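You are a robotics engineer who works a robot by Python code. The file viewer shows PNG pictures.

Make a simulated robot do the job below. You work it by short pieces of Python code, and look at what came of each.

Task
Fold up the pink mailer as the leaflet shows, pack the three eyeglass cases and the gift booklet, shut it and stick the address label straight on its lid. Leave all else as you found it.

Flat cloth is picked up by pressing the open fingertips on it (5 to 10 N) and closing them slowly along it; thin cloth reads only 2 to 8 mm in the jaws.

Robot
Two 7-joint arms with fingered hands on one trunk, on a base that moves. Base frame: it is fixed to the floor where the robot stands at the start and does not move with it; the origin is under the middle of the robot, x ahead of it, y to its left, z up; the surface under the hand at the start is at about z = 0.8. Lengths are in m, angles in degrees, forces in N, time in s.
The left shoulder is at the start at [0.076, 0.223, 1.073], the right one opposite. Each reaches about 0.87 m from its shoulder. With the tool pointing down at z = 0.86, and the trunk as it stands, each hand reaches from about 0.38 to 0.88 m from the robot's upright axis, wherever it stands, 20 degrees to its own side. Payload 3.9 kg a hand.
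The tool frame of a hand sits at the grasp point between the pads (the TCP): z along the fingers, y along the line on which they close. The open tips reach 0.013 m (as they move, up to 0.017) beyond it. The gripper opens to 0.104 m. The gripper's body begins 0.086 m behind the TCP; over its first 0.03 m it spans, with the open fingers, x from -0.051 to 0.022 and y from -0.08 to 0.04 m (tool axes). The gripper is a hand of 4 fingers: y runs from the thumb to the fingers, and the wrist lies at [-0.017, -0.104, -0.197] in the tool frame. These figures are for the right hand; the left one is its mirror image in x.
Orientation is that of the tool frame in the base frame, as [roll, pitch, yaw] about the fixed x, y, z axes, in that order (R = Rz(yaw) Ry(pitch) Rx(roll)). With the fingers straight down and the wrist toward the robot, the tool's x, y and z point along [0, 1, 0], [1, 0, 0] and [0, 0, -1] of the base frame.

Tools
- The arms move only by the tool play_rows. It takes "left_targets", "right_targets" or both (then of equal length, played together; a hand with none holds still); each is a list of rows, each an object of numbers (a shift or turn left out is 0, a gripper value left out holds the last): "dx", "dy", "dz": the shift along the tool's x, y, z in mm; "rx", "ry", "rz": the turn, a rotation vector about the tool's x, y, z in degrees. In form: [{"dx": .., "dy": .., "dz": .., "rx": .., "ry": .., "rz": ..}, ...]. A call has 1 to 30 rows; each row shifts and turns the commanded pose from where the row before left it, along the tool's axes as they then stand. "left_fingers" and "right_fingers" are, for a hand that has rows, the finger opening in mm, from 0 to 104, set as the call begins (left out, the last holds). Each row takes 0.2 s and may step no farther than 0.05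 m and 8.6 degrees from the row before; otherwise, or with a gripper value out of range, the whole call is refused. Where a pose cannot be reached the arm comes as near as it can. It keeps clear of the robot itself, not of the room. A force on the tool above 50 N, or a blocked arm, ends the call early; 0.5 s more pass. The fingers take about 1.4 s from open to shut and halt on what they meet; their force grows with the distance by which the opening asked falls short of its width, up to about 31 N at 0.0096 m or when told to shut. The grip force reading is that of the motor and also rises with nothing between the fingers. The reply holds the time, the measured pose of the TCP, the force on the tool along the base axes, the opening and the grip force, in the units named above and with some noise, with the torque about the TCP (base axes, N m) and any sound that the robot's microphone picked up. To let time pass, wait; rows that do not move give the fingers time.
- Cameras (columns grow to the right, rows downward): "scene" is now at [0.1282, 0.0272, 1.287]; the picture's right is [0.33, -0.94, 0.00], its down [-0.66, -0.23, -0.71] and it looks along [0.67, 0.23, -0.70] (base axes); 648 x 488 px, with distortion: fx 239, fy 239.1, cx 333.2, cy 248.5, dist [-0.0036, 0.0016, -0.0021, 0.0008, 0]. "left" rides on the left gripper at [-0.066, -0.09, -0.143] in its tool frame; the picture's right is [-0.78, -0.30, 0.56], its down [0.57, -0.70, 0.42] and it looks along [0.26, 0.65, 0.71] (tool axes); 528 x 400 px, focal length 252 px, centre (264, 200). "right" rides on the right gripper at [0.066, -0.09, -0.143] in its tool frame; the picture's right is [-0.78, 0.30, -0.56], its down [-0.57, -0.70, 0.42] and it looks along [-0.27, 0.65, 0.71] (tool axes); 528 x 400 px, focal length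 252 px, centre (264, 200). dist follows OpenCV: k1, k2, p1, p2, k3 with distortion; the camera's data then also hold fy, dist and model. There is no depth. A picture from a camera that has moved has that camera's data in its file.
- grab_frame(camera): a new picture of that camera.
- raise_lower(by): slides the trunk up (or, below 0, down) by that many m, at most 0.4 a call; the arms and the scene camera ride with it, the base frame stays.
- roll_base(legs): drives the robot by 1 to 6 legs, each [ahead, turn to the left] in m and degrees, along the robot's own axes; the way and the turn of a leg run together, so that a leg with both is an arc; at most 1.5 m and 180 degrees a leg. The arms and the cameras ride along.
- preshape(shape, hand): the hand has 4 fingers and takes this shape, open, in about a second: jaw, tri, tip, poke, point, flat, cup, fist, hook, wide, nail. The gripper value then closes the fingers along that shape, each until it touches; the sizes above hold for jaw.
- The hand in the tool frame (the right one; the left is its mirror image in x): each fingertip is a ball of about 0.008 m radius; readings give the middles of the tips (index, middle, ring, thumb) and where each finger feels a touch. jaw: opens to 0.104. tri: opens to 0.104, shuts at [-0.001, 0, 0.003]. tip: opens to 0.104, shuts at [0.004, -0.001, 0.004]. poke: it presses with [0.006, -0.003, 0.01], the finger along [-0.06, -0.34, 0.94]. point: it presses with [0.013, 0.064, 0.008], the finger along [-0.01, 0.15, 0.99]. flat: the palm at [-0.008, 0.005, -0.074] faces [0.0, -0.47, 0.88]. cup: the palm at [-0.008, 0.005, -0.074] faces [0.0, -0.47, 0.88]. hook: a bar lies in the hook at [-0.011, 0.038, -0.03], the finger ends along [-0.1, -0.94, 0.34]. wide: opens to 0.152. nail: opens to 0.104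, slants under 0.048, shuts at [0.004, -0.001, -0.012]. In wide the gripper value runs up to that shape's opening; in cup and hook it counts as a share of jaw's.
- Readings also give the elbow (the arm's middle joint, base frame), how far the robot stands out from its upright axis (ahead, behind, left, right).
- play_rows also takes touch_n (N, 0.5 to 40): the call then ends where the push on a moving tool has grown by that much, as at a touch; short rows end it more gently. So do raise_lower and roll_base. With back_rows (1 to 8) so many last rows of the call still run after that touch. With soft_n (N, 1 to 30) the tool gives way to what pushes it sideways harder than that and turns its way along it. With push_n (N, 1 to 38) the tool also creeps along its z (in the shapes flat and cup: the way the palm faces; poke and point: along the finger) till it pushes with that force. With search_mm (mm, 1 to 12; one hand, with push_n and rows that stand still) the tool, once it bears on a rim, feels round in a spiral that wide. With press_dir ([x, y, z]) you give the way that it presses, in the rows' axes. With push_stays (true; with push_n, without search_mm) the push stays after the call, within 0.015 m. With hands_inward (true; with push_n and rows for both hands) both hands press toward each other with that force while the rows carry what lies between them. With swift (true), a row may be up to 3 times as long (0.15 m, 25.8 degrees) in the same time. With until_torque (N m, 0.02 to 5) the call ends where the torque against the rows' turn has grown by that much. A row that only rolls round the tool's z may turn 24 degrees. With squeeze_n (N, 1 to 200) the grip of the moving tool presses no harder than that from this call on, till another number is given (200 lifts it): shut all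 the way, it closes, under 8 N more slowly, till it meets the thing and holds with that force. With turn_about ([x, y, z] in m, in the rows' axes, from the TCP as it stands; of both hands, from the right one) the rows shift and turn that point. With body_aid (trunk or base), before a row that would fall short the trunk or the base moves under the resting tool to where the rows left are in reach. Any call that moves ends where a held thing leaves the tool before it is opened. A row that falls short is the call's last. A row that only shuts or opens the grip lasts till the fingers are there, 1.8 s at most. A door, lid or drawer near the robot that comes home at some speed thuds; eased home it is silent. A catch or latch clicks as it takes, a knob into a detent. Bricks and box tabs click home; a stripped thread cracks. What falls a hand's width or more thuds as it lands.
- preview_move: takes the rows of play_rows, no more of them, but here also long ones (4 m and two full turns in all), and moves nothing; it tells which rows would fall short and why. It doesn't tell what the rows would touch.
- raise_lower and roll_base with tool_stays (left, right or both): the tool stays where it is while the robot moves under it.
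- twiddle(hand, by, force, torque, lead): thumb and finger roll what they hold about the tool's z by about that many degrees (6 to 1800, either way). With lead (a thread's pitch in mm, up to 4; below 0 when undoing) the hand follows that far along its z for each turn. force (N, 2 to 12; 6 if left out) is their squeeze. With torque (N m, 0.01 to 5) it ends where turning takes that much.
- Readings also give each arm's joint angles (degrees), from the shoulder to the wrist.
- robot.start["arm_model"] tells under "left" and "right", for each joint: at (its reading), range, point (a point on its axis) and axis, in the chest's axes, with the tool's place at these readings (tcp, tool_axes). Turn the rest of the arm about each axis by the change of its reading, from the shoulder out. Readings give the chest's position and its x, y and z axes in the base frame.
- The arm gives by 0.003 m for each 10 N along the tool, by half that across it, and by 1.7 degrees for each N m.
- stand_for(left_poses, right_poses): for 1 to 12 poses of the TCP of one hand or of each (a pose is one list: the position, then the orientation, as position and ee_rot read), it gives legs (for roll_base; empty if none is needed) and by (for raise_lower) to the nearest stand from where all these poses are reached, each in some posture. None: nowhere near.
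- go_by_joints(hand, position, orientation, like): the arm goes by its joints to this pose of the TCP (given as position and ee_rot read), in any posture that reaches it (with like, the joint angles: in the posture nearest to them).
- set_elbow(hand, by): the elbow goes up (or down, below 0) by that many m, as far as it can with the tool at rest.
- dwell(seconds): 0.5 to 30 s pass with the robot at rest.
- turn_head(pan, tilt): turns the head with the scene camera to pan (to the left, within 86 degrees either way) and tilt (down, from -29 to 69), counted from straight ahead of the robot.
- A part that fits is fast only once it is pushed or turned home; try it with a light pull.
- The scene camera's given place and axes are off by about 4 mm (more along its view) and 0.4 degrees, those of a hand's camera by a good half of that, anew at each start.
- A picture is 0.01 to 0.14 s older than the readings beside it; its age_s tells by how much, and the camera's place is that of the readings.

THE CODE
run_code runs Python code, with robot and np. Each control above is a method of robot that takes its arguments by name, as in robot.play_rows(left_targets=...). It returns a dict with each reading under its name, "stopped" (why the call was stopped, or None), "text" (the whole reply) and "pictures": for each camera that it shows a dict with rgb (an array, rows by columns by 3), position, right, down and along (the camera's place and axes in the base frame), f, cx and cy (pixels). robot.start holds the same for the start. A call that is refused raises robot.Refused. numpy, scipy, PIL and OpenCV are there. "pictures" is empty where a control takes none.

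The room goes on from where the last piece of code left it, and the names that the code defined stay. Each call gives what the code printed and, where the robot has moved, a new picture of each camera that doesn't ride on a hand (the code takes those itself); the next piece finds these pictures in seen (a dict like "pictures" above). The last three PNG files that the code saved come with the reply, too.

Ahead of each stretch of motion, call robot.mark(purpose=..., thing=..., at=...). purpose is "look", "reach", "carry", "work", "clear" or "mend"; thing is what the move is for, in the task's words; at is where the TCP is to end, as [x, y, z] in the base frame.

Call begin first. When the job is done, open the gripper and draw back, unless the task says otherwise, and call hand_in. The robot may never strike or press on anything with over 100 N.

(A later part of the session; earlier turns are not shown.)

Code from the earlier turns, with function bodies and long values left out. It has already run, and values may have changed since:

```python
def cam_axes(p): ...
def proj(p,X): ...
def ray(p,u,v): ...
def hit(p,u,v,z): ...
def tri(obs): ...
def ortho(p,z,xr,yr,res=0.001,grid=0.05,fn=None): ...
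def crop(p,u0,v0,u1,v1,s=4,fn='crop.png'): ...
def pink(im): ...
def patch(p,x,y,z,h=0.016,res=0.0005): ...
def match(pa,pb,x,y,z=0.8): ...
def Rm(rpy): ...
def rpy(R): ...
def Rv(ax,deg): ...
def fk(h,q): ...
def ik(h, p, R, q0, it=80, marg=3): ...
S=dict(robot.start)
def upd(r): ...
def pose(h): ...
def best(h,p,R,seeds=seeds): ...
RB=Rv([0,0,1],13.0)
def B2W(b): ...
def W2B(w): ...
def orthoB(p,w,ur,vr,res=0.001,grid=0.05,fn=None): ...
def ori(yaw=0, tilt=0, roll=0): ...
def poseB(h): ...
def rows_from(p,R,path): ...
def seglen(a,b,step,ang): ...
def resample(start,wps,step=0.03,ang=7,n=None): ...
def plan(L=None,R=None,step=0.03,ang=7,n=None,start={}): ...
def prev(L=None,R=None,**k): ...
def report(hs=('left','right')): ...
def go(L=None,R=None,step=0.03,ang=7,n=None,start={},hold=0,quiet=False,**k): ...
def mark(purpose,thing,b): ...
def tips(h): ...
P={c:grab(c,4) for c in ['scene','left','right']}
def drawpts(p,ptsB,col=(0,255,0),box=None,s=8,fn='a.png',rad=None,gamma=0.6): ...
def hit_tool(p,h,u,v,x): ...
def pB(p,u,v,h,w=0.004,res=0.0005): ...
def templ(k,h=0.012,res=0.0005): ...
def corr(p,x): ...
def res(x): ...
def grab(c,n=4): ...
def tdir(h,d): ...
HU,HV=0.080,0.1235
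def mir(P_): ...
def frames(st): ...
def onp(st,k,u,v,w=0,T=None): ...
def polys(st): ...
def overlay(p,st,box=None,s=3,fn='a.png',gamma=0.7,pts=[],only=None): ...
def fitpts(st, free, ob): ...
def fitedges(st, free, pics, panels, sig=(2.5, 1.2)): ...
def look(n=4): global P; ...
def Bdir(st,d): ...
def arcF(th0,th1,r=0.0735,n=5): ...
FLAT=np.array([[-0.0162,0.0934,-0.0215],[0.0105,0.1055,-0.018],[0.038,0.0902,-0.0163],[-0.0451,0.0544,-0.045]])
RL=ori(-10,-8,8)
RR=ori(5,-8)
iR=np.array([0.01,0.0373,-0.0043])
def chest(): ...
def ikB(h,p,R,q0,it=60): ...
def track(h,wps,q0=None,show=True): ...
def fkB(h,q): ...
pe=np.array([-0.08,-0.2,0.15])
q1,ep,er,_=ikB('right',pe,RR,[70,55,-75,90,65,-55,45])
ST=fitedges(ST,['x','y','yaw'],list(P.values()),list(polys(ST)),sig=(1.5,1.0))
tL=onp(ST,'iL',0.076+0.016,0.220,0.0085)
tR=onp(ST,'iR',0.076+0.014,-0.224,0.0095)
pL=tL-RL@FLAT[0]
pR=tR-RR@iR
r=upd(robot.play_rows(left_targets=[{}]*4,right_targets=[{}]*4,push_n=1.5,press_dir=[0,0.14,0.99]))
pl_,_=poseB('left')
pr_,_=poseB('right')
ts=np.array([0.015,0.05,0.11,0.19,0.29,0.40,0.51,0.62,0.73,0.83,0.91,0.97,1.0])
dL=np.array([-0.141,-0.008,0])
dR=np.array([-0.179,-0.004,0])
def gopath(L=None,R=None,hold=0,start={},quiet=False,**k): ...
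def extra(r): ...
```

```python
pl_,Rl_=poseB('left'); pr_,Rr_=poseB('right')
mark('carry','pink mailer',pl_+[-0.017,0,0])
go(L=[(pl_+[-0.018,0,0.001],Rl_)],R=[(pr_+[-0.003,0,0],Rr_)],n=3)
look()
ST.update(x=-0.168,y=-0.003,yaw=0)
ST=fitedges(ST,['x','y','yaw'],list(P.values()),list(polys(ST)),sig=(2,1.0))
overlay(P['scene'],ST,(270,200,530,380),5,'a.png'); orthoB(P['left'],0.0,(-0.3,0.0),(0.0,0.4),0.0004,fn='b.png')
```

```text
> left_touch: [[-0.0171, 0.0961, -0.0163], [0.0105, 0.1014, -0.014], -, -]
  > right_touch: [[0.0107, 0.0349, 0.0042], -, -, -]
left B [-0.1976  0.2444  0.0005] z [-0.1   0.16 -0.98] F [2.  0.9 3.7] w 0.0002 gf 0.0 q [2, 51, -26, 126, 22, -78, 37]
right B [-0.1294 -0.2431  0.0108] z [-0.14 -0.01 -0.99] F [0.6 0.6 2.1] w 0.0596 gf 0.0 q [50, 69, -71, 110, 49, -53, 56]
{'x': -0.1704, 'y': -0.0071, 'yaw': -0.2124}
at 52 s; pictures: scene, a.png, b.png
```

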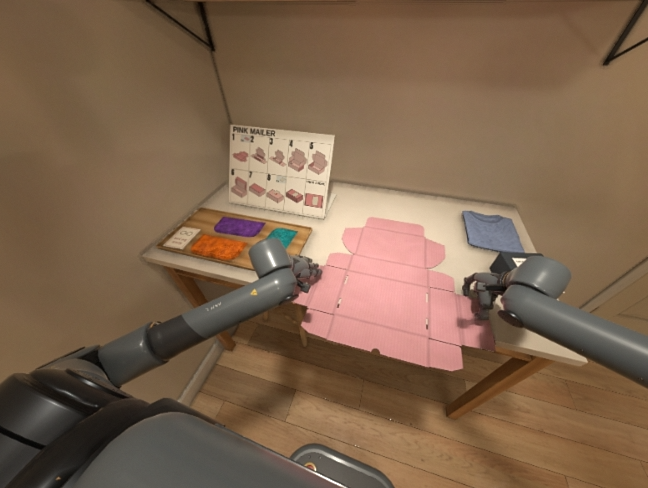

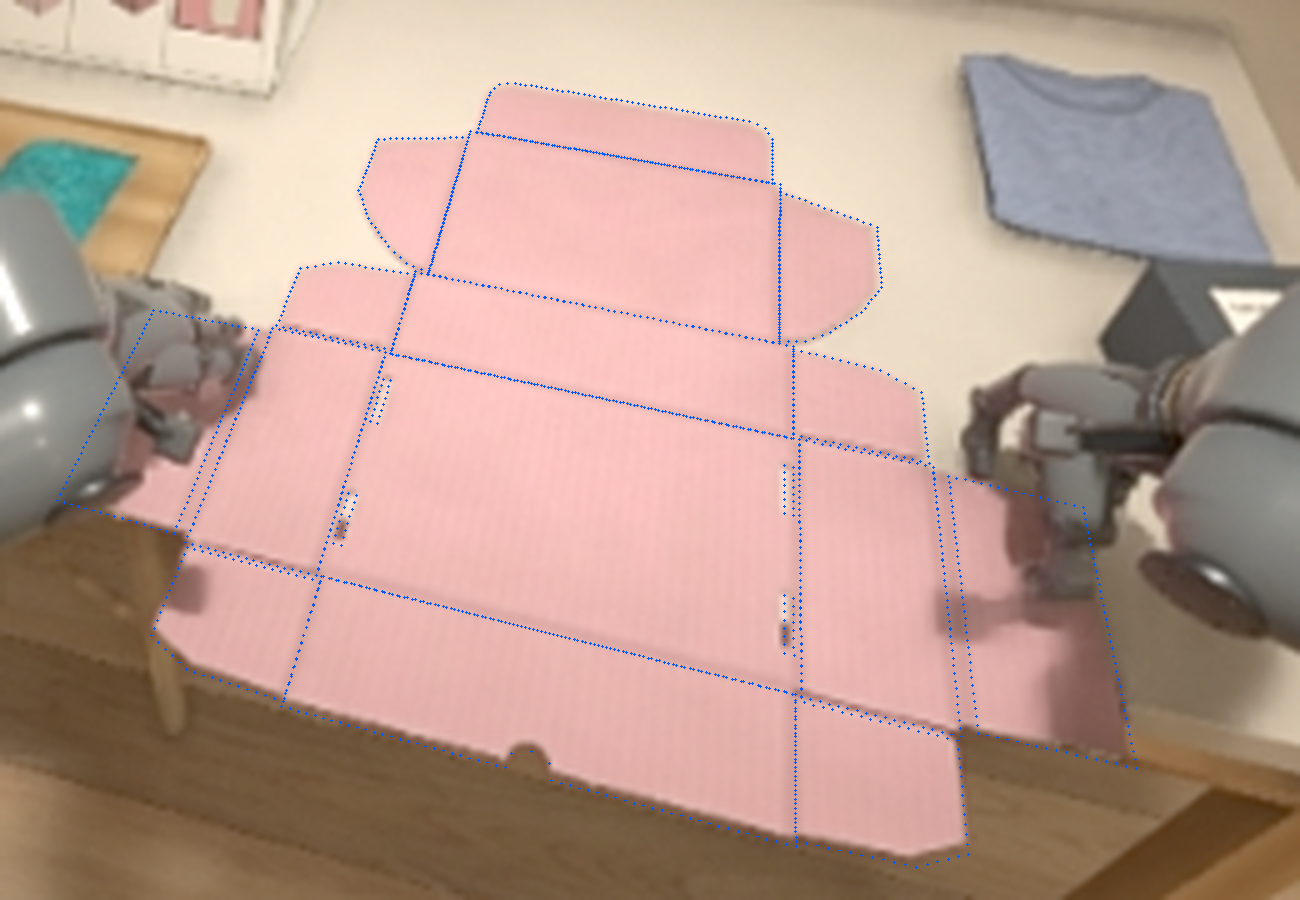

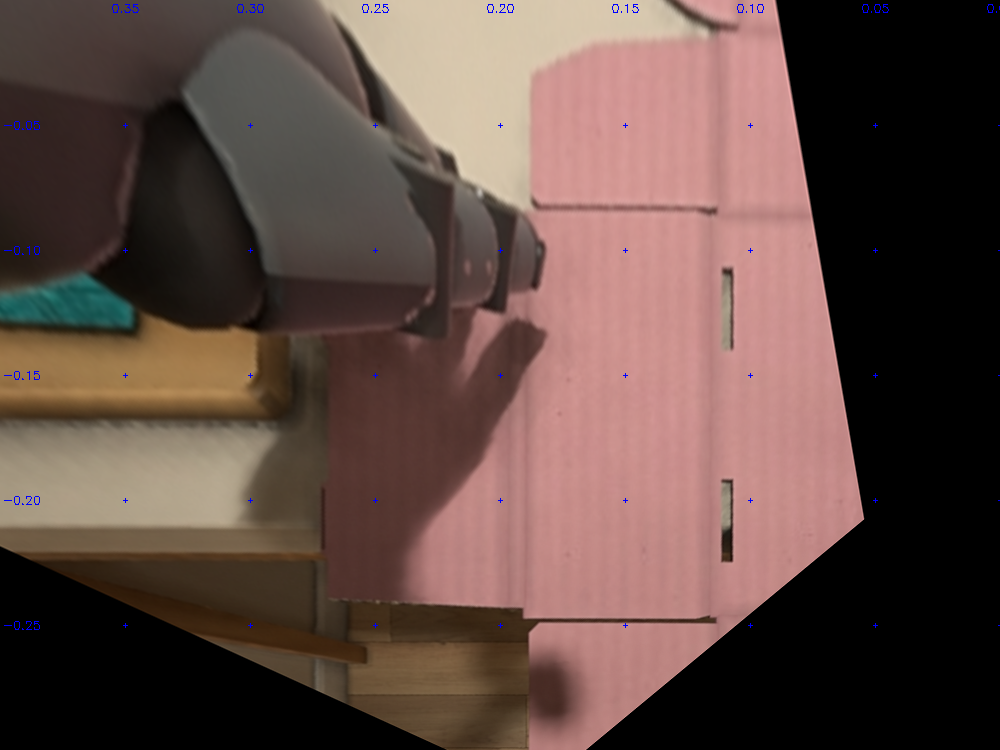

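```python
ST.update(x=-0.168,y=-0.007,yaw=-0.2)
RL=ori(-88,4,5.7)
pL=onp(ST,'floor',0.026,0.0,0.009)-RL@FLAT[1]
TH48=np.array([0,-0.0325,-0.0125])
def thumbF(th,tilt,r=0.060,off=0.0105,v=-0.06):
    R=ori(0,tilt); return onp({**ST,'F':th},'F',-HU-r,v,-off)-R@TH48,R
p0,R0=thumbF(0,28,off=0.0145)
Lw=[(poseB('left')[0]+[0.003,0,0.03],ori(-14,-6,8)),((poseB('left')[0]+pL)/2+[0,0,0.035],ori(-55,0,6)),(pL+[0,0.005,0.02],RL),(pL,RL)]
Rw=[(poseB('right')[0]+[0,0,0.03],ori(5,-5)),([-0.27,-0.12,0.05],ori(0,18)),(p0+[-0.04,0,0.025],R0),(p0+[-0.035,0,0],R0)]
prev(L=Lw,R=Rw+[(p0,R0)],step=0.025)
track('right',Rw+[(p0,R0),thumbF(60,20),thumbF(115,10)]); track('left',Lw)
```

```text
15 rows: every row is in reach
left fingertips at the last pose, as now bent (base frame): [[0.506, 0.097, 0.81], [0.535, 0.093, 0.809], [0.559, 0.109, 0.816], [0.469, 0.128, 0.829]]
right fingertips at the last pose, as now bent (base frame): [[0.446, 0.021, 0.811], [0.396, -0.012, 0.83], [0.394, -0.032, 0.835], [0.383, -0.004, 0.777]]
[-0.129 -0.243  0.041] [48, 72, -66, 114, 47, -54, 57] marg 29 err 0.0 0.0 elbow [-0.49 -0.47  0.31] wrist [-0.21 -0.27  0.25]
[-0.27 -0.12  0.05] [13, 57, -63, 139, -19, -75, 80] marg 4 err 0.0 0.0 elbow [-0.59 -0.44  0.18] wrist [-0.43 -0.14  0.2 ]
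[-0.314 -0.067  0.016] [-6, 40, -65, 129, -52, -68, 79] marg 15 err 0.0 0.0 elbow [-0.67 -0.38  0.12] wrist [-0.5  -0.08  0.14]
[-0.309 -0.067 -0.009] [-11, 36, -61, 124, -55, -61, 79] marg 20 err 0.0 0.0 elbow [-0.7  -0.36  0.11] wrist [-0.49 -0.08  0.12]
[-0.274 -0.067 -0.009] [-9, 31, -57, 121, -51, -58, 74] marg 23 err 0.0 0.0 elbow [-0.68 -0.34  0.1 ] wrist [-0.46 -0.08  0.12]
[-0.252 -0.067  0.048] [-5, 21, -50, 129, -33, -71, 51] marg 15 err 0.0 0.0 elbow [-0.66 -0.3   0.08] wrist [-0.42 -0.08  0.2 ]
[-0.198 -0.067  0.054] [8, 15, -42, 121, -16, -82, 43] marg 22 err 0.0 0.0 elbow [-0.58 -0.27  0.08] wrist [-0.34 -0.08  0.23]
[-0.195  0.244  0.03 ] [5, 61, -26, 130, 29, -74, 38] marg 14 err 0.0 0.0 elbow [-0.55  0.47  0.2 ] wrist [-0.28  0.25  0.24]
[-0.176  0.17   0.027] [15, 65, -33, 125, 57, -53, -3] marg 19 err 0.0 0.0 elbow [-0.51  0.47  0.23] wrist [-0.24  0.25  0.22]
[-0.154  0.102  0.004] [32, 55, -41, 107, 86, -58, -47] marg 37 err 0.0 0.0 elbow [-0.44  0.43  0.22] wrist [-0.16  0.22  0.19]
[-0.154  0.097 -0.016] [31, 52, -42, 105, 84, -57, -48] marg 39 err 0.0 0.0 elbow [-0.44  0.42  0.21] wrist [-0.16  0.21  0.17]
at 52 s; pictures: scene
```

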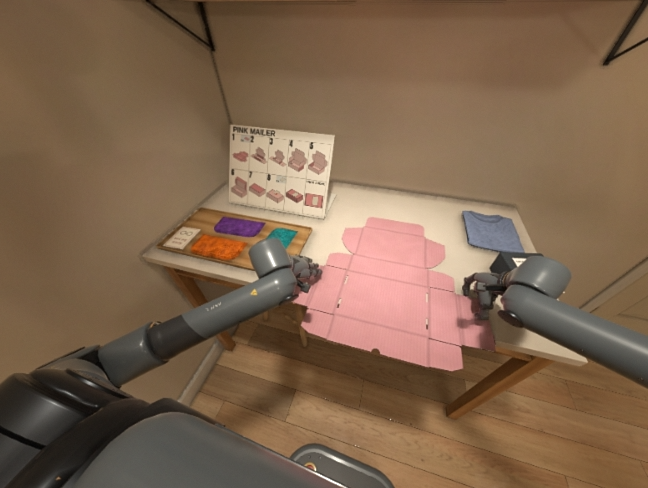

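```python
mark('reach','pink mailer front wall',p0)
go(L=Lw,R=Rw,step=0.025,right_fingers=48)
mark('work','pink mailer',pL+[0,0,-0.01])
r=upd(robot.play_rows(left_targets=[{}]*6,push_n=9,press_dir=tdir('left',[0,0,-1]),push_stays=True)); extra(r); report(['left'])
print(np.round(tips('right'),4),S['right_fingertips'])
look(); overlay(P['left'],ST,None,2,'a.png',pts=tips('right')); overlay(P['right'],ST,None,2,'b.png')
```

```text
> left_touch: [[-0.017, 0.0936, -0.015], -, -, -]
left B [-0.1525  0.0967 -0.0171] z [ 0.09 -0.07 -0.99] F [ 1.2 -0.2  0.2] w 0.0002 gf 0.1 q [27, 47, -36, 103, 80, -63, -49]
right B [-0.31   -0.0673 -0.0099] z [ 0.47 -0.01 -0.88] F [-0.6  0.  -1.2] w 0.0476 gf 0.0 q [23, 50, -90, 127, -43, -82, 101]
  > left_mean force: [-0.35, 1.14, 4.69]
  > left_still pressing with: 9
  > left_touch: [-, [0.0108, 0.1076, -0.0164], -, -]
  > right_mean force: [-0.07, 0.02, 0.12]
left B [-0.1514  0.0962 -0.0227] z [ 0.09 -0.08 -0.99] F [-0.2  0.7  4.7] w 0.0959 gf 0.2 q [26, 46, -35, 103, 80, -62, -51]
[[-0.2881 -0.0556  0.0154]
 [-0.3343 -0.0772  0.0292]
 [-0.3414 -0.0967  0.0349]
 [-0.3448 -0.0649 -0.0141]] [[0.0104, 0.0309, -0.0118], [-0.0113, -0.0035, -0.0455], [-0.0308, -0.0072, -0.0538], [0.0012, -0.033, -0.0122]]
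at 57 s; pictures: scene, a.png, b.png
```

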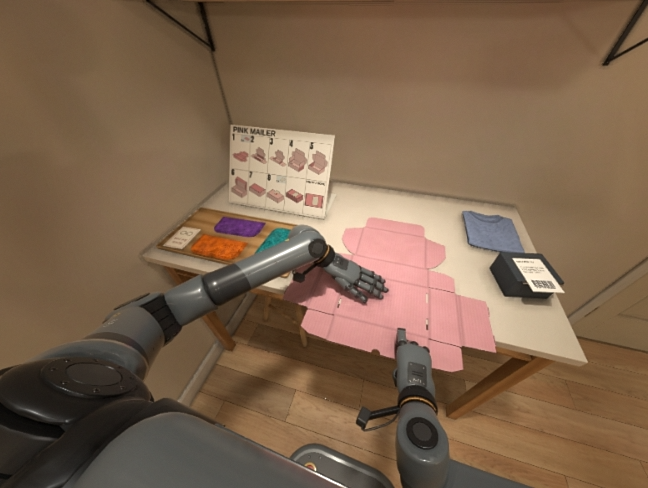

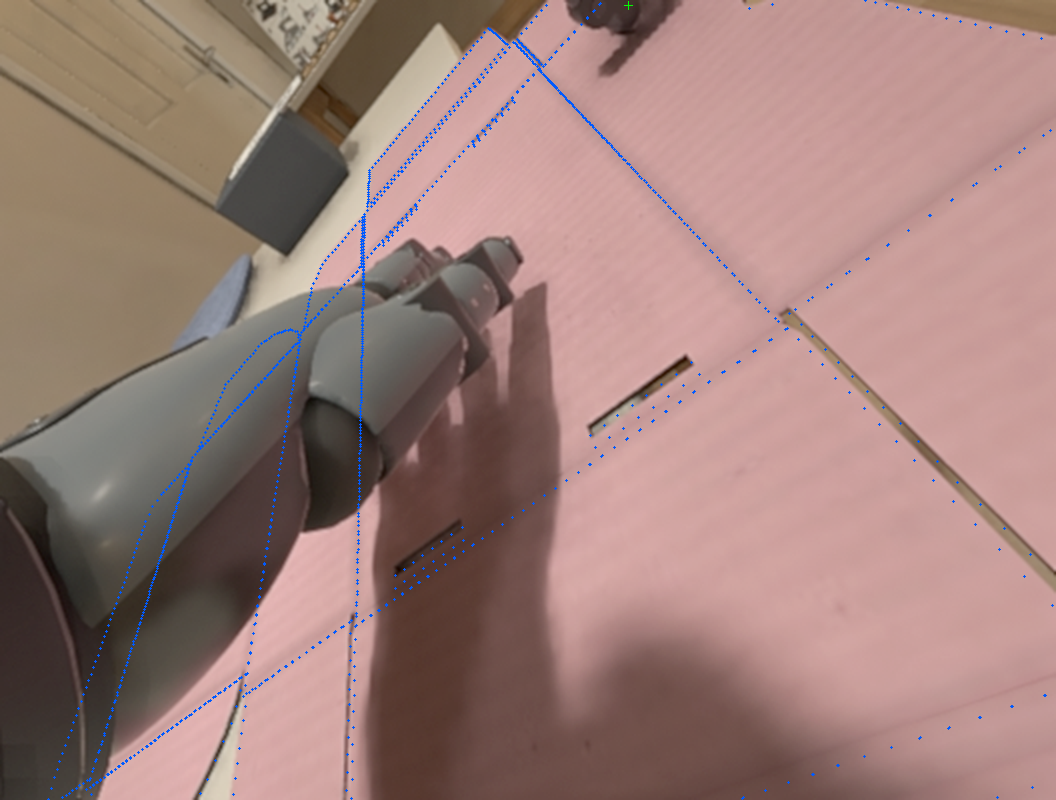

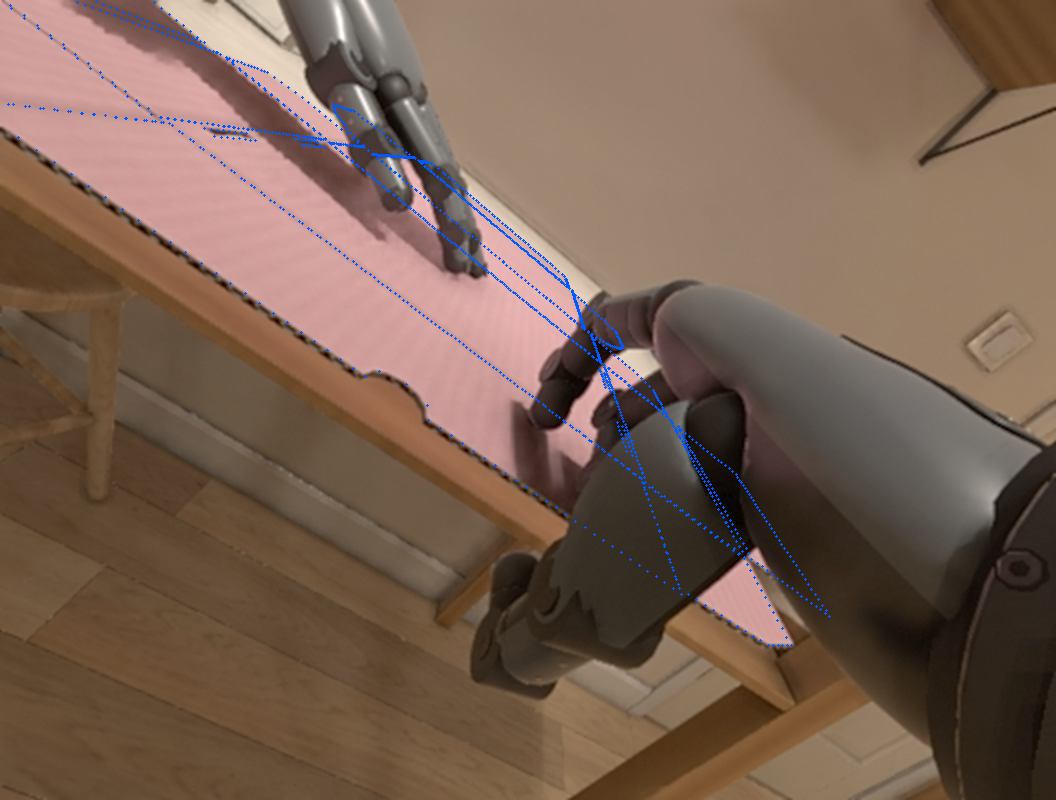

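```python
path=[(p0+[-0.018,0,0],R0),(p0,R0)]+[thumbF(t,28-t*0.14) for t in [4,10,18,27,36,45,52,55]]
mark('work','pink mailer front wall',path[-1][0])
gopath(R=path,hold=4)
report(['left'])
look(); s2={**ST,'F':55}
overlay(P['scene'],s2,(270,200,530,380),5,'a.png'); overlay(P['left'],s2,None,2,'b.png'); overlay(P['right'],s2,None,2,'c.png')
```

```text
> left_mean force: [4.67, 1.11, 11.54]
  > left_still pressing with: 9
  > left_touch: [[-0.0177, 0.0961, -0.02], [0.0102, 0.1048, -0.0127], -, -]
  > right_mean force: [-5.41, -4.43, -3.33]
  > right_touch: [-, -, -, [0.0007, -0.0277, -0.017]]
right B [-0.2572 -0.0674  0.0436] z [ 0.35  0.   -0.94] F [-6.5 -3.3 -2.9] w 0.0469 gf 0.0 q [31, 51, -79, 133, -19, -82, 91]
left B [-0.1488  0.0943 -0.0146] z [ 0.09 -0.1  -0.99] F [ 4.6 -0.1 10.3] w 0.0 gf 0.1 q [26, 46, -34, 103, 81, -62, -50]
at 60 s; pictures: scene, a.png, b.png, c.png
```

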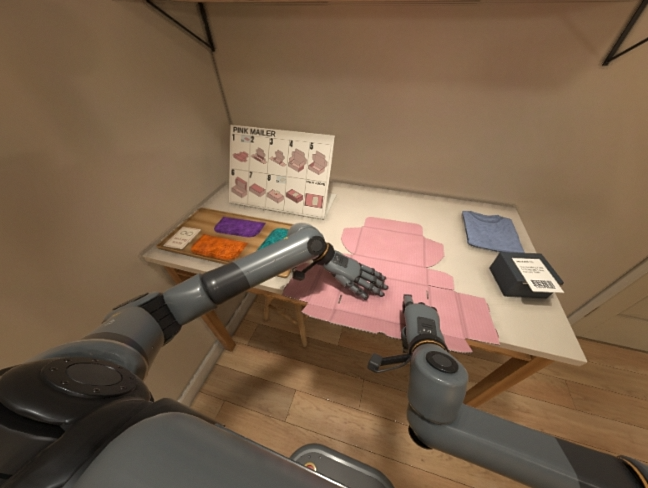

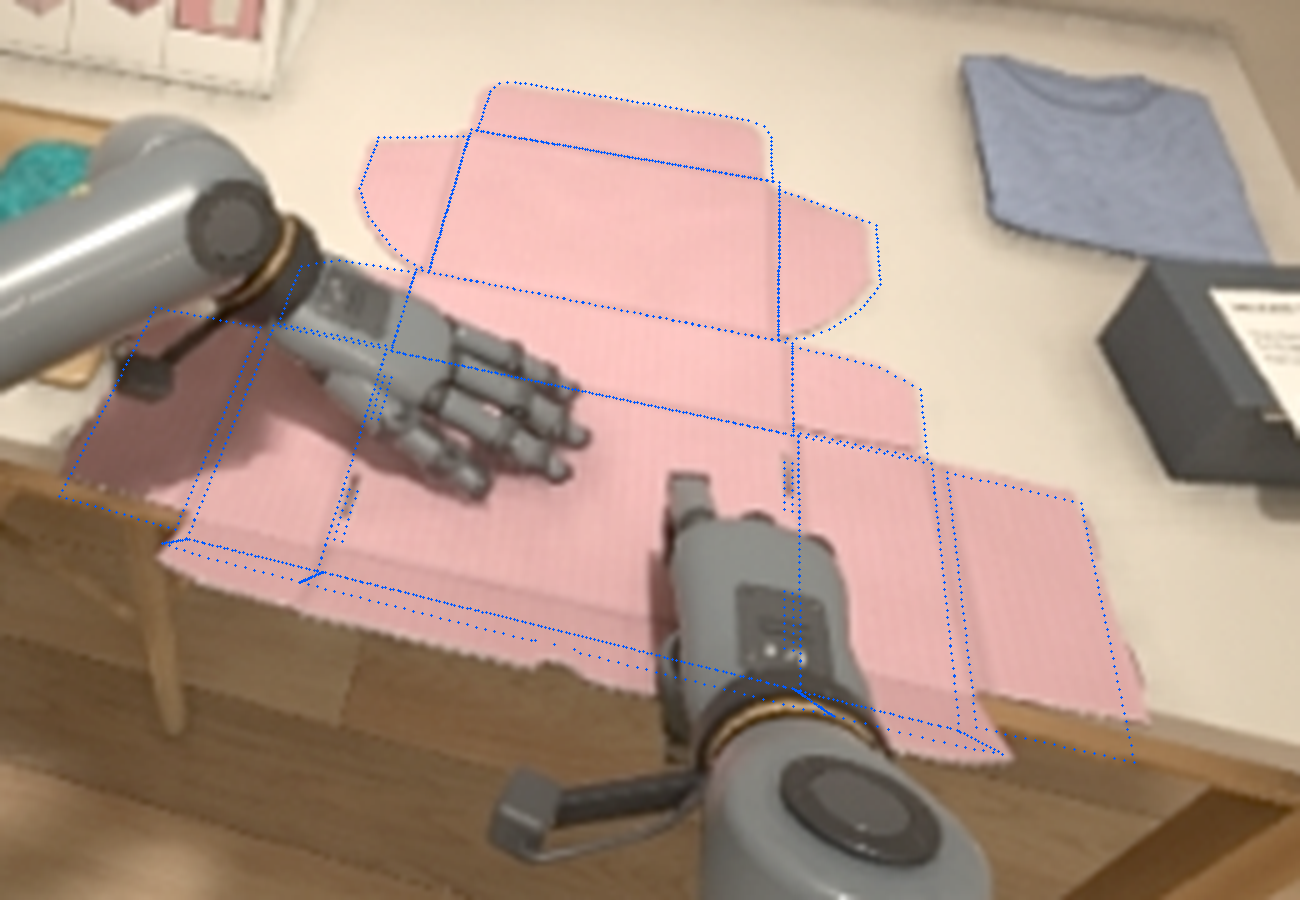

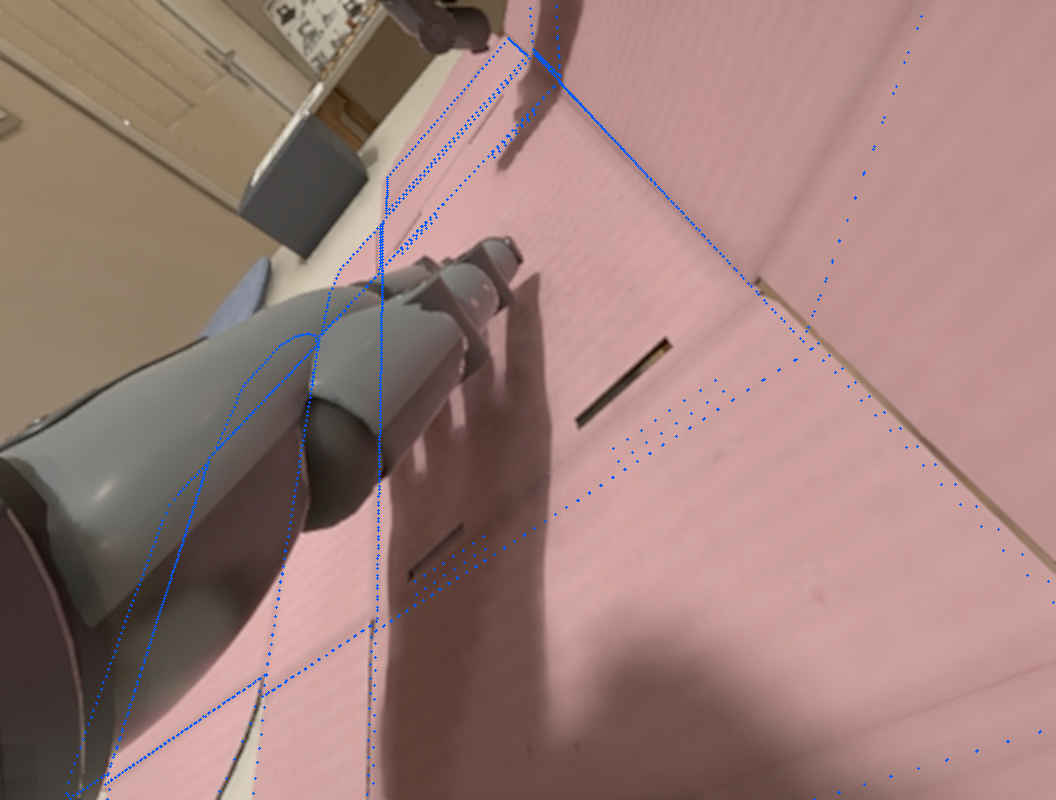

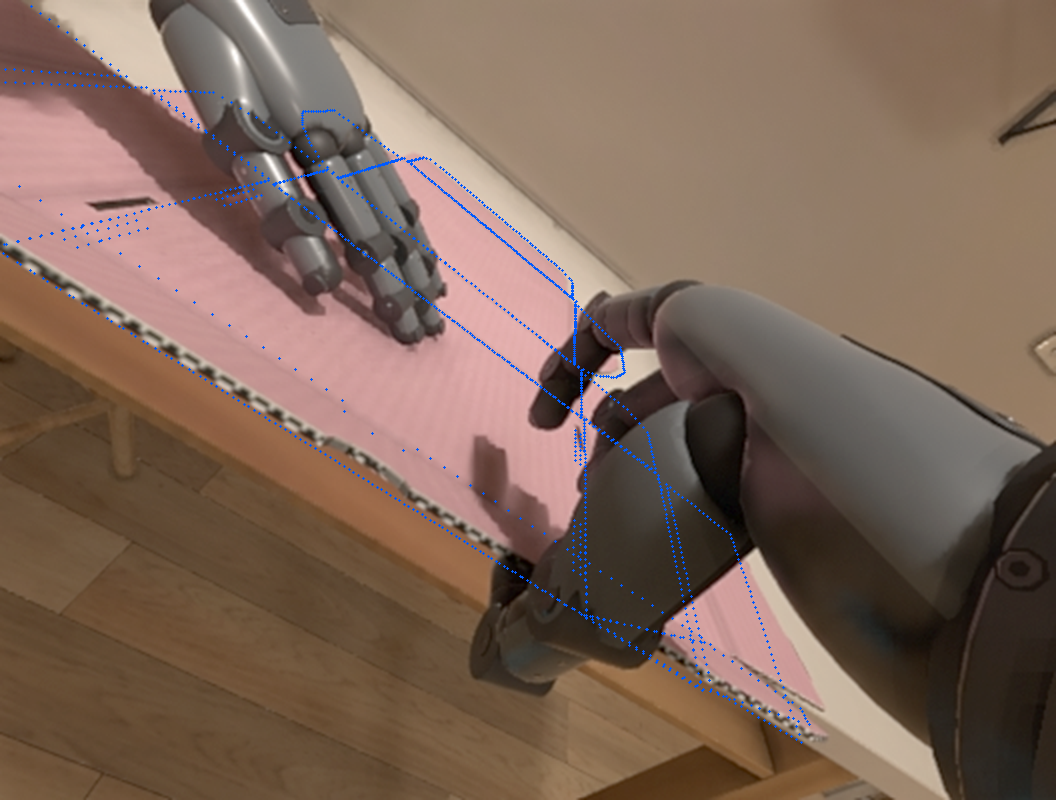

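```python
mark('work','pink mailer',poseB('left')[0]+[0,0,-0.012])
r=upd(robot.play_rows(left_targets=[{}]*8,push_n=20,press_dir=tdir('left',[0,0,-1]),push_stays=True)); extra(r); report()
print(np.round(tips('left'),4))
look(); s2={**ST,'F':55}
overlay(P['scene'],s2,(270,200,530,380),5,'a.png'); overlay(P['left'],s2,None,2,'b.png'); overlay(P['right'],s2,None,2,'c.png')
```

```text
> left_mean force: [2.87, 2.16, 15.16]
  > left_still pressing with: 20
  > left_touch: [[-0.0183, 0.0957, -0.0225], [0.0101, 0.1044, -0.0157], -, -]
  > right_mean force: [-3.11, -2.88, -5.08]
  > right_touch: [-, -, -, [0.0, -0.028, -0.0151]]
left B [-0.15    0.0941 -0.023 ] z [ 0.09 -0.12 -0.99] F [ 2.3  3.4 18. ] w 0.0 gf 0.0 q [26, 46, -34, 102, 82, -61, -52]
right B [-0.2567 -0.0677  0.0437] z [ 0.35 -0.   -0.94] F [-1.7 -1.  -7.2] w 0.0485 gf 0.1 q [31, 51, -79, 133, -20, -82, 91]
[[-0.1647  0.0008  0.0149]
 [-0.1371 -0.0075  0.0119]
 [-0.1101  0.0027  0.0161]
 [-0.1943  0.0426  0.0275]]
at 62 s; pictures: scene, a.png, b.png, c.png
```

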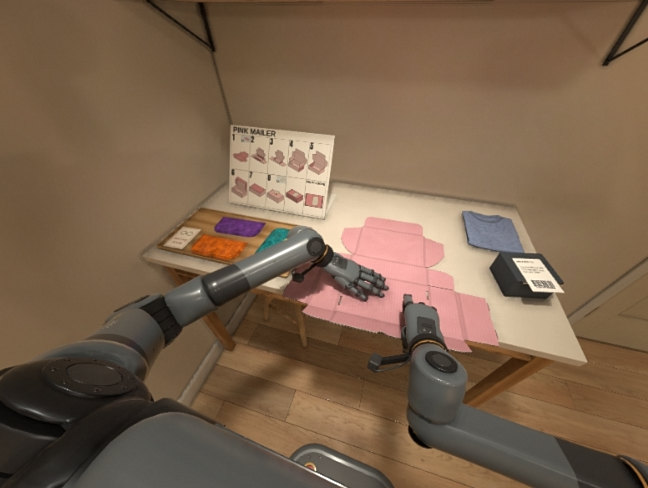

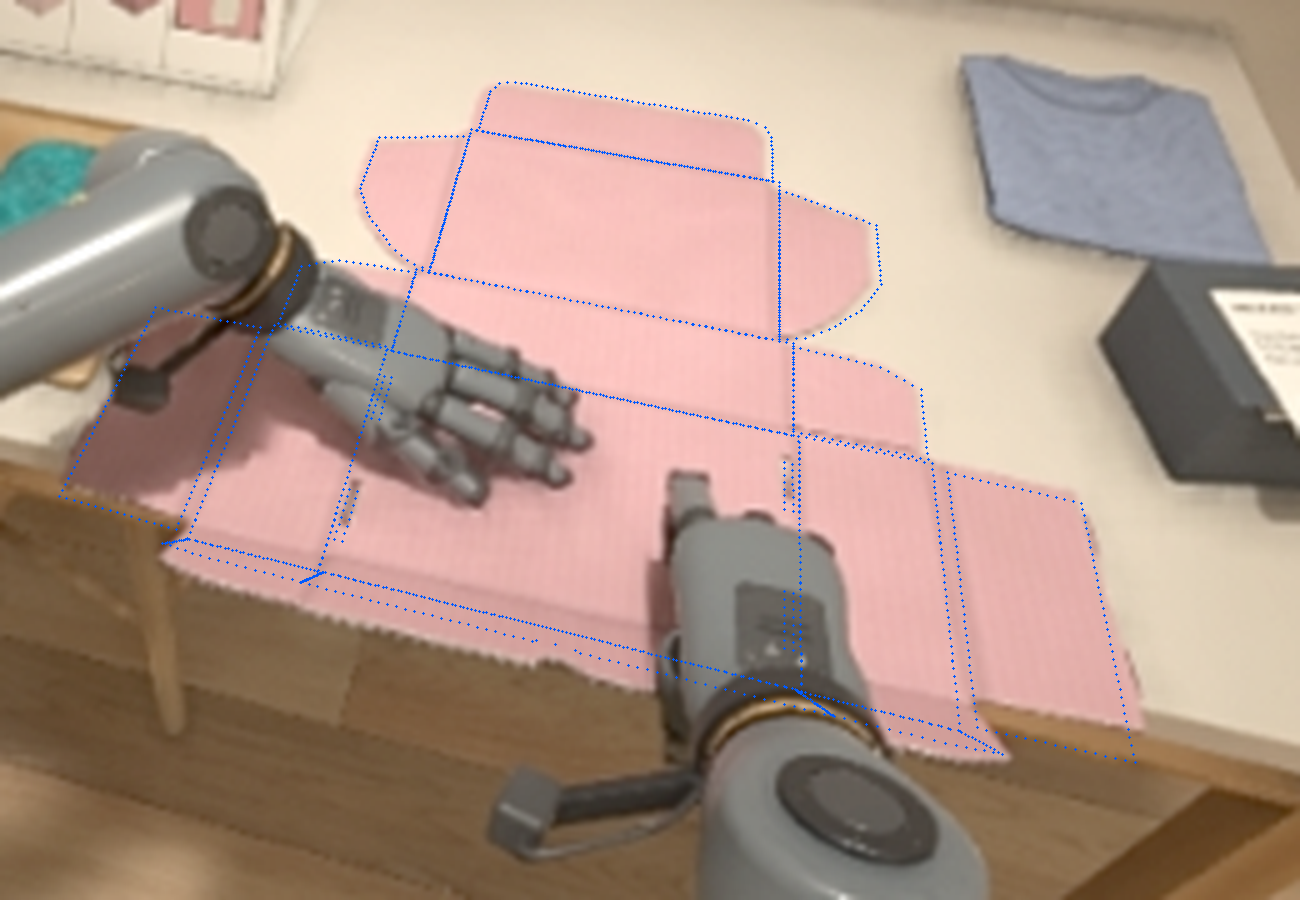

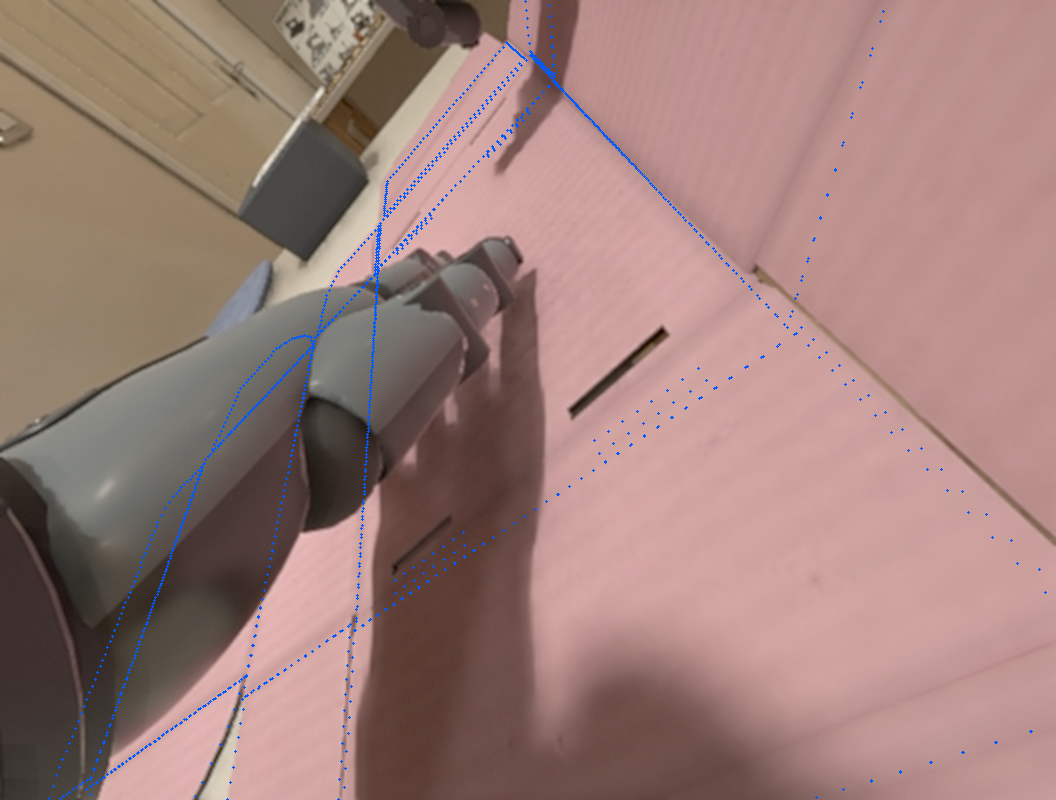

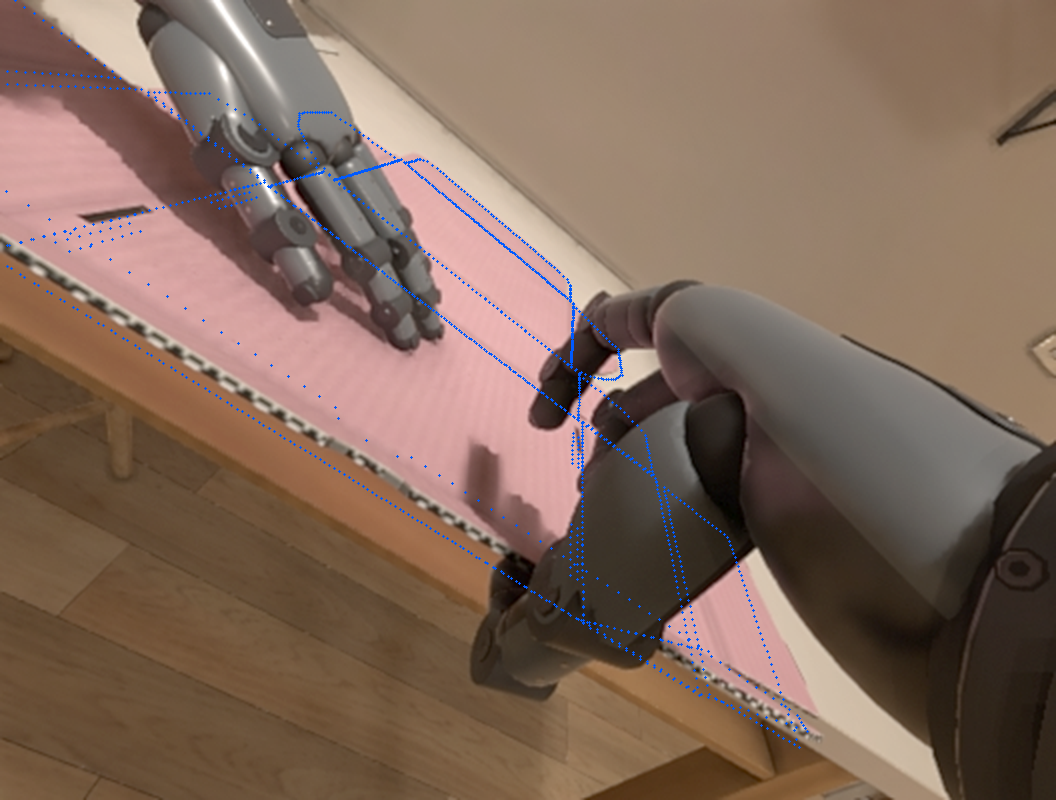

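```python
ST.update(x=-0.165,yaw=0.5)
path=[thumbF(t,28-t*0.14) for t in [60,67,74,81,88,92]]
mark('work','pink mailer front wall',path[-1][0])
gopath(R=path,hold=4)
report(['left'])
look(); s2={**ST,'F':90}
overlay(P['scene'],s2,(270,200,530,380),5,'a.png'); overlay(P['left'],s2,None,2,'b.png'); overlay(P['right'],s2,None,2,'c.png')
```

```text
> left_mean force: [1.67, -0.14, 18.31]
  > left_still pressing with: 20
  > left_touch: [[-0.0168, 0.0936, -0.0195], [0.0111, 0.1052, -0.0153], -, -]
  > right_mean force: [-3.98, 0.41, -0.99]
  > right_touch: [-, -, -, [-0.0043, -0.0268, -0.0053]]
right B [-0.2182 -0.0681  0.06  ] z [ 0.26  0.01 -0.97] F [-2.7  1.7 -0.9] w 0.0472 gf 0.0 q [37, 50, -72, 131, -4, -81, 86]
left B [-0.1505  0.093  -0.0266] z [ 0.1  -0.13 -0.99] F [ 1.4 -0.7 19.4] w 0.0962 gf 0.1 q [25, 46, -34, 101, 82, -60, -53]
at 65 s; pictures: scene, a.png, b.png, c.png
```

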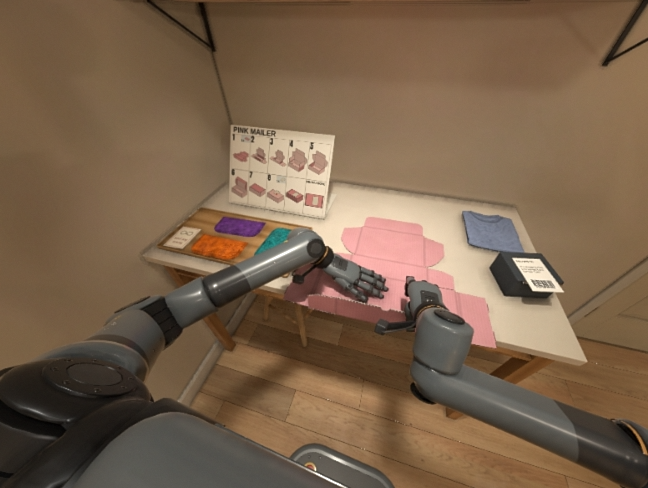

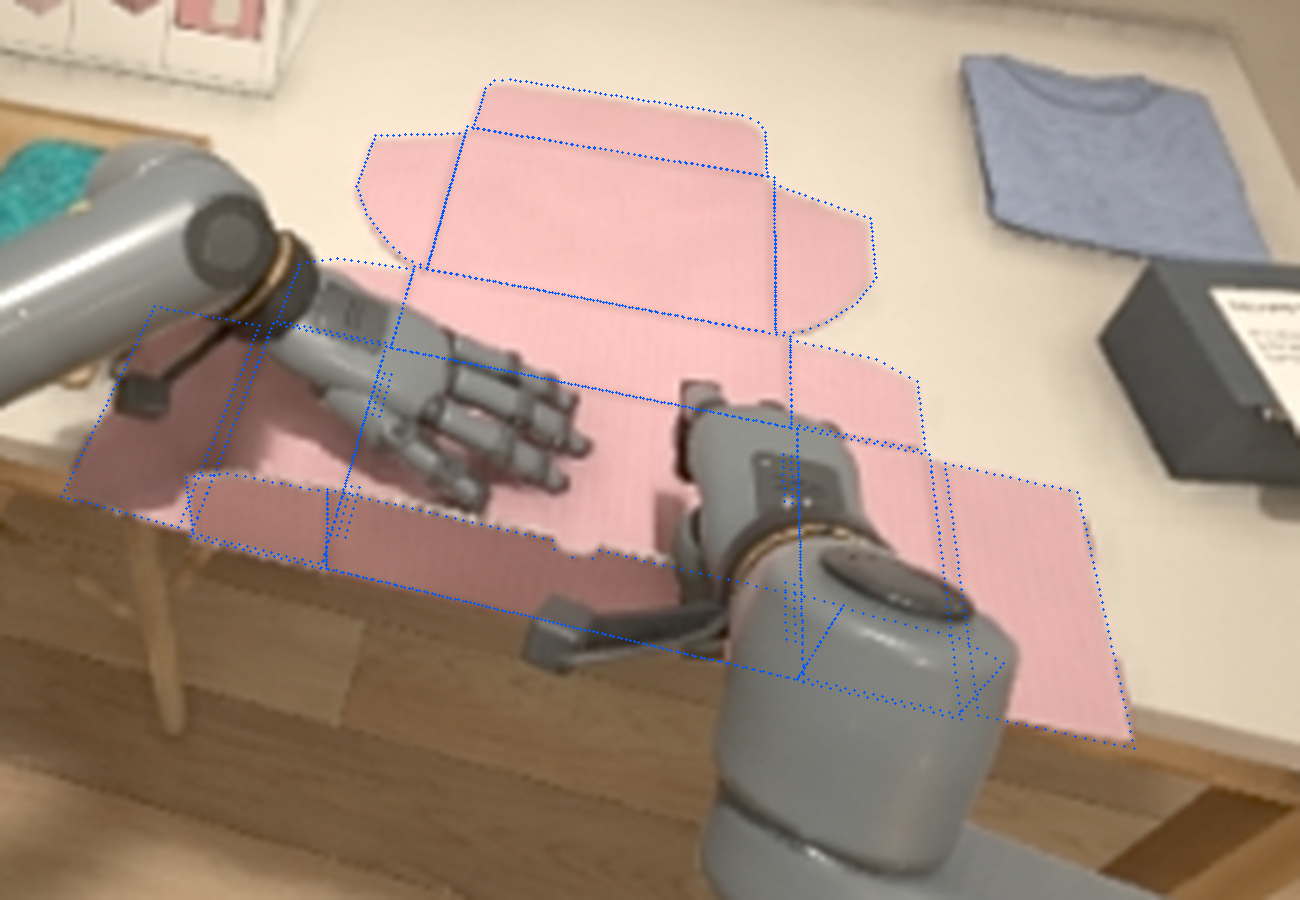

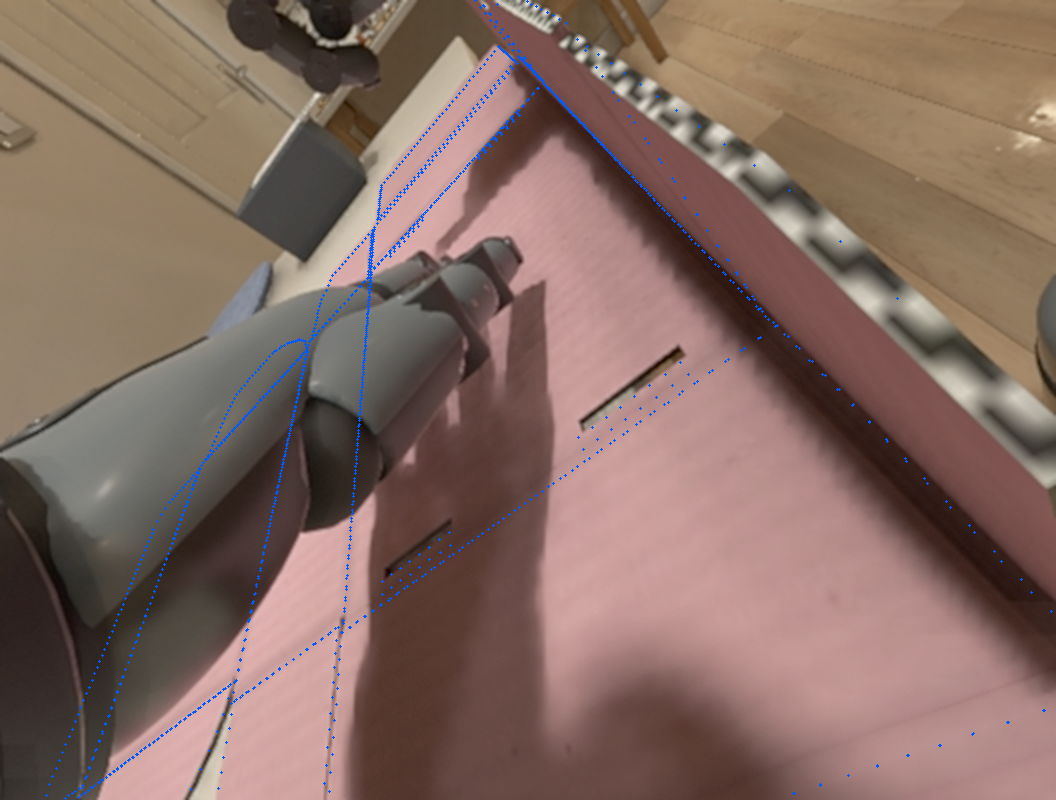

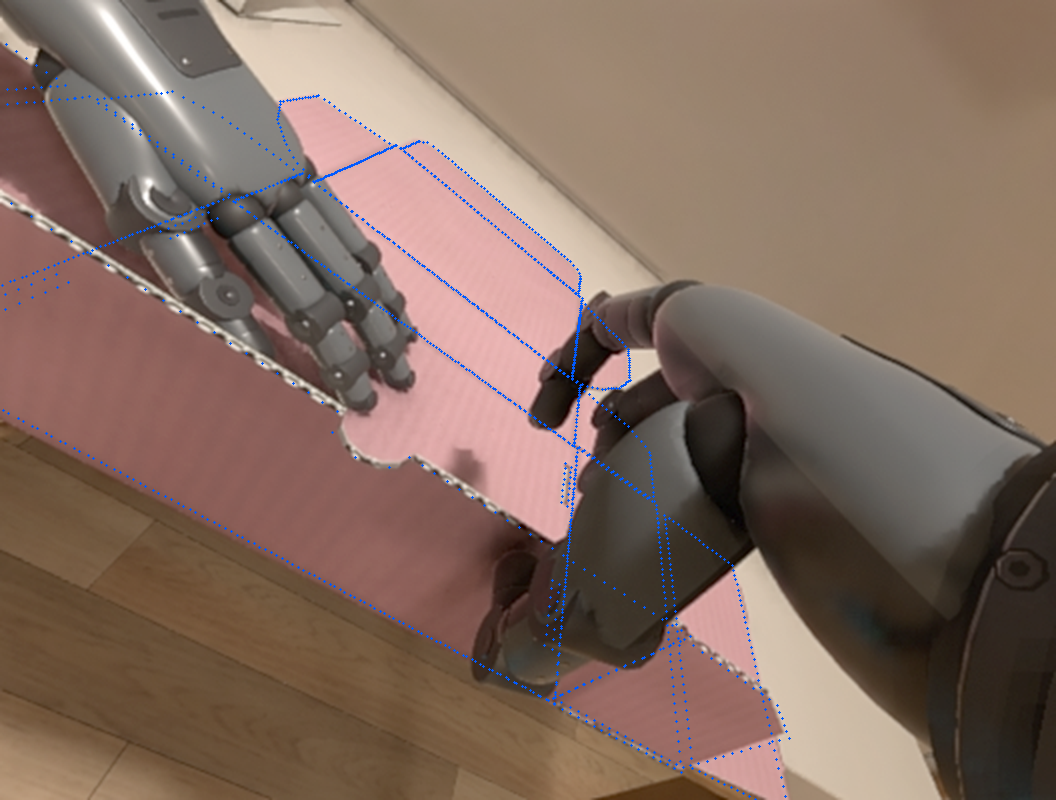

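```python
path=[thumbF(t,28-t*0.14) for t in [99,106,112,115]]
mark('work','pink mailer front wall',path[-1][0])
gopath(R=path,hold=3)
look(); s2=fitedges({**ST,'F':113},['F'],[P['scene'],P['right']],['F','eFL','eFR'],sig=(2,1))
path=[thumbF(t,28-115*0.14) for t in [108,98,86,74,62]]
mark('clear','pink mailer front wall',path[-1][0])
gopath(R=path,hold=2)
look(); s2=fitedges({**ST,'F':88},['F'],[P['scene'],P['right']],['F','eFL','eFR'],sig=(5,2,1))
overlay(P['scene'],s2,(270,200,530,380),5,'a.png'); overlay(P['left'],s2,None,2,'b.png'); overlay(P['right'],s2,None,2,'c.png')
```

```text
> left_mean force: [1.41, 0.53, 19.92]
  > left_still pressing with: 20
  > left_touch: [[-0.0168, 0.0939, -0.019], [0.0111, 0.1051, -0.0135], -, -]
  > right_mean force: [-3.7, -1.38, 0.25]
  > right_touch: [-, -, -, [-0.0048, -0.0265, -0.0047]]
right B [-0.1964 -0.0678  0.0563] z [ 0.21 -0.   -0.98] F [-3.7  0.6  0.2] w 0.0476 gf 0.0 q [40, 49, -71, 126, 3, -80, 84]
{'F': 111.1719}
  > left_mean force: [1.25, 0.47, 19.53]
  > left_still pressing with: 20
  > left_touch: [[-0.0172, 0.0943, -0.0187], [0.011, 0.1051, -0.015], -, -]
  > right_mean force: [-0.43, -0.09, 0.01]
  > right_touch: [-, -, -, [0.0005, -0.0261, -0.0153]]
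right B [-0.2452 -0.0664  0.0406] z [ 0.2  -0.01 -0.98] F [-1.6  0.8 -0.5] w 0.0476 gf 0.0 q [35, 50, -75, 132, -3, -83, 87]
{'F': 115.4922}
at 69 s; pictures: scene, a.png, b.png, c.png
```

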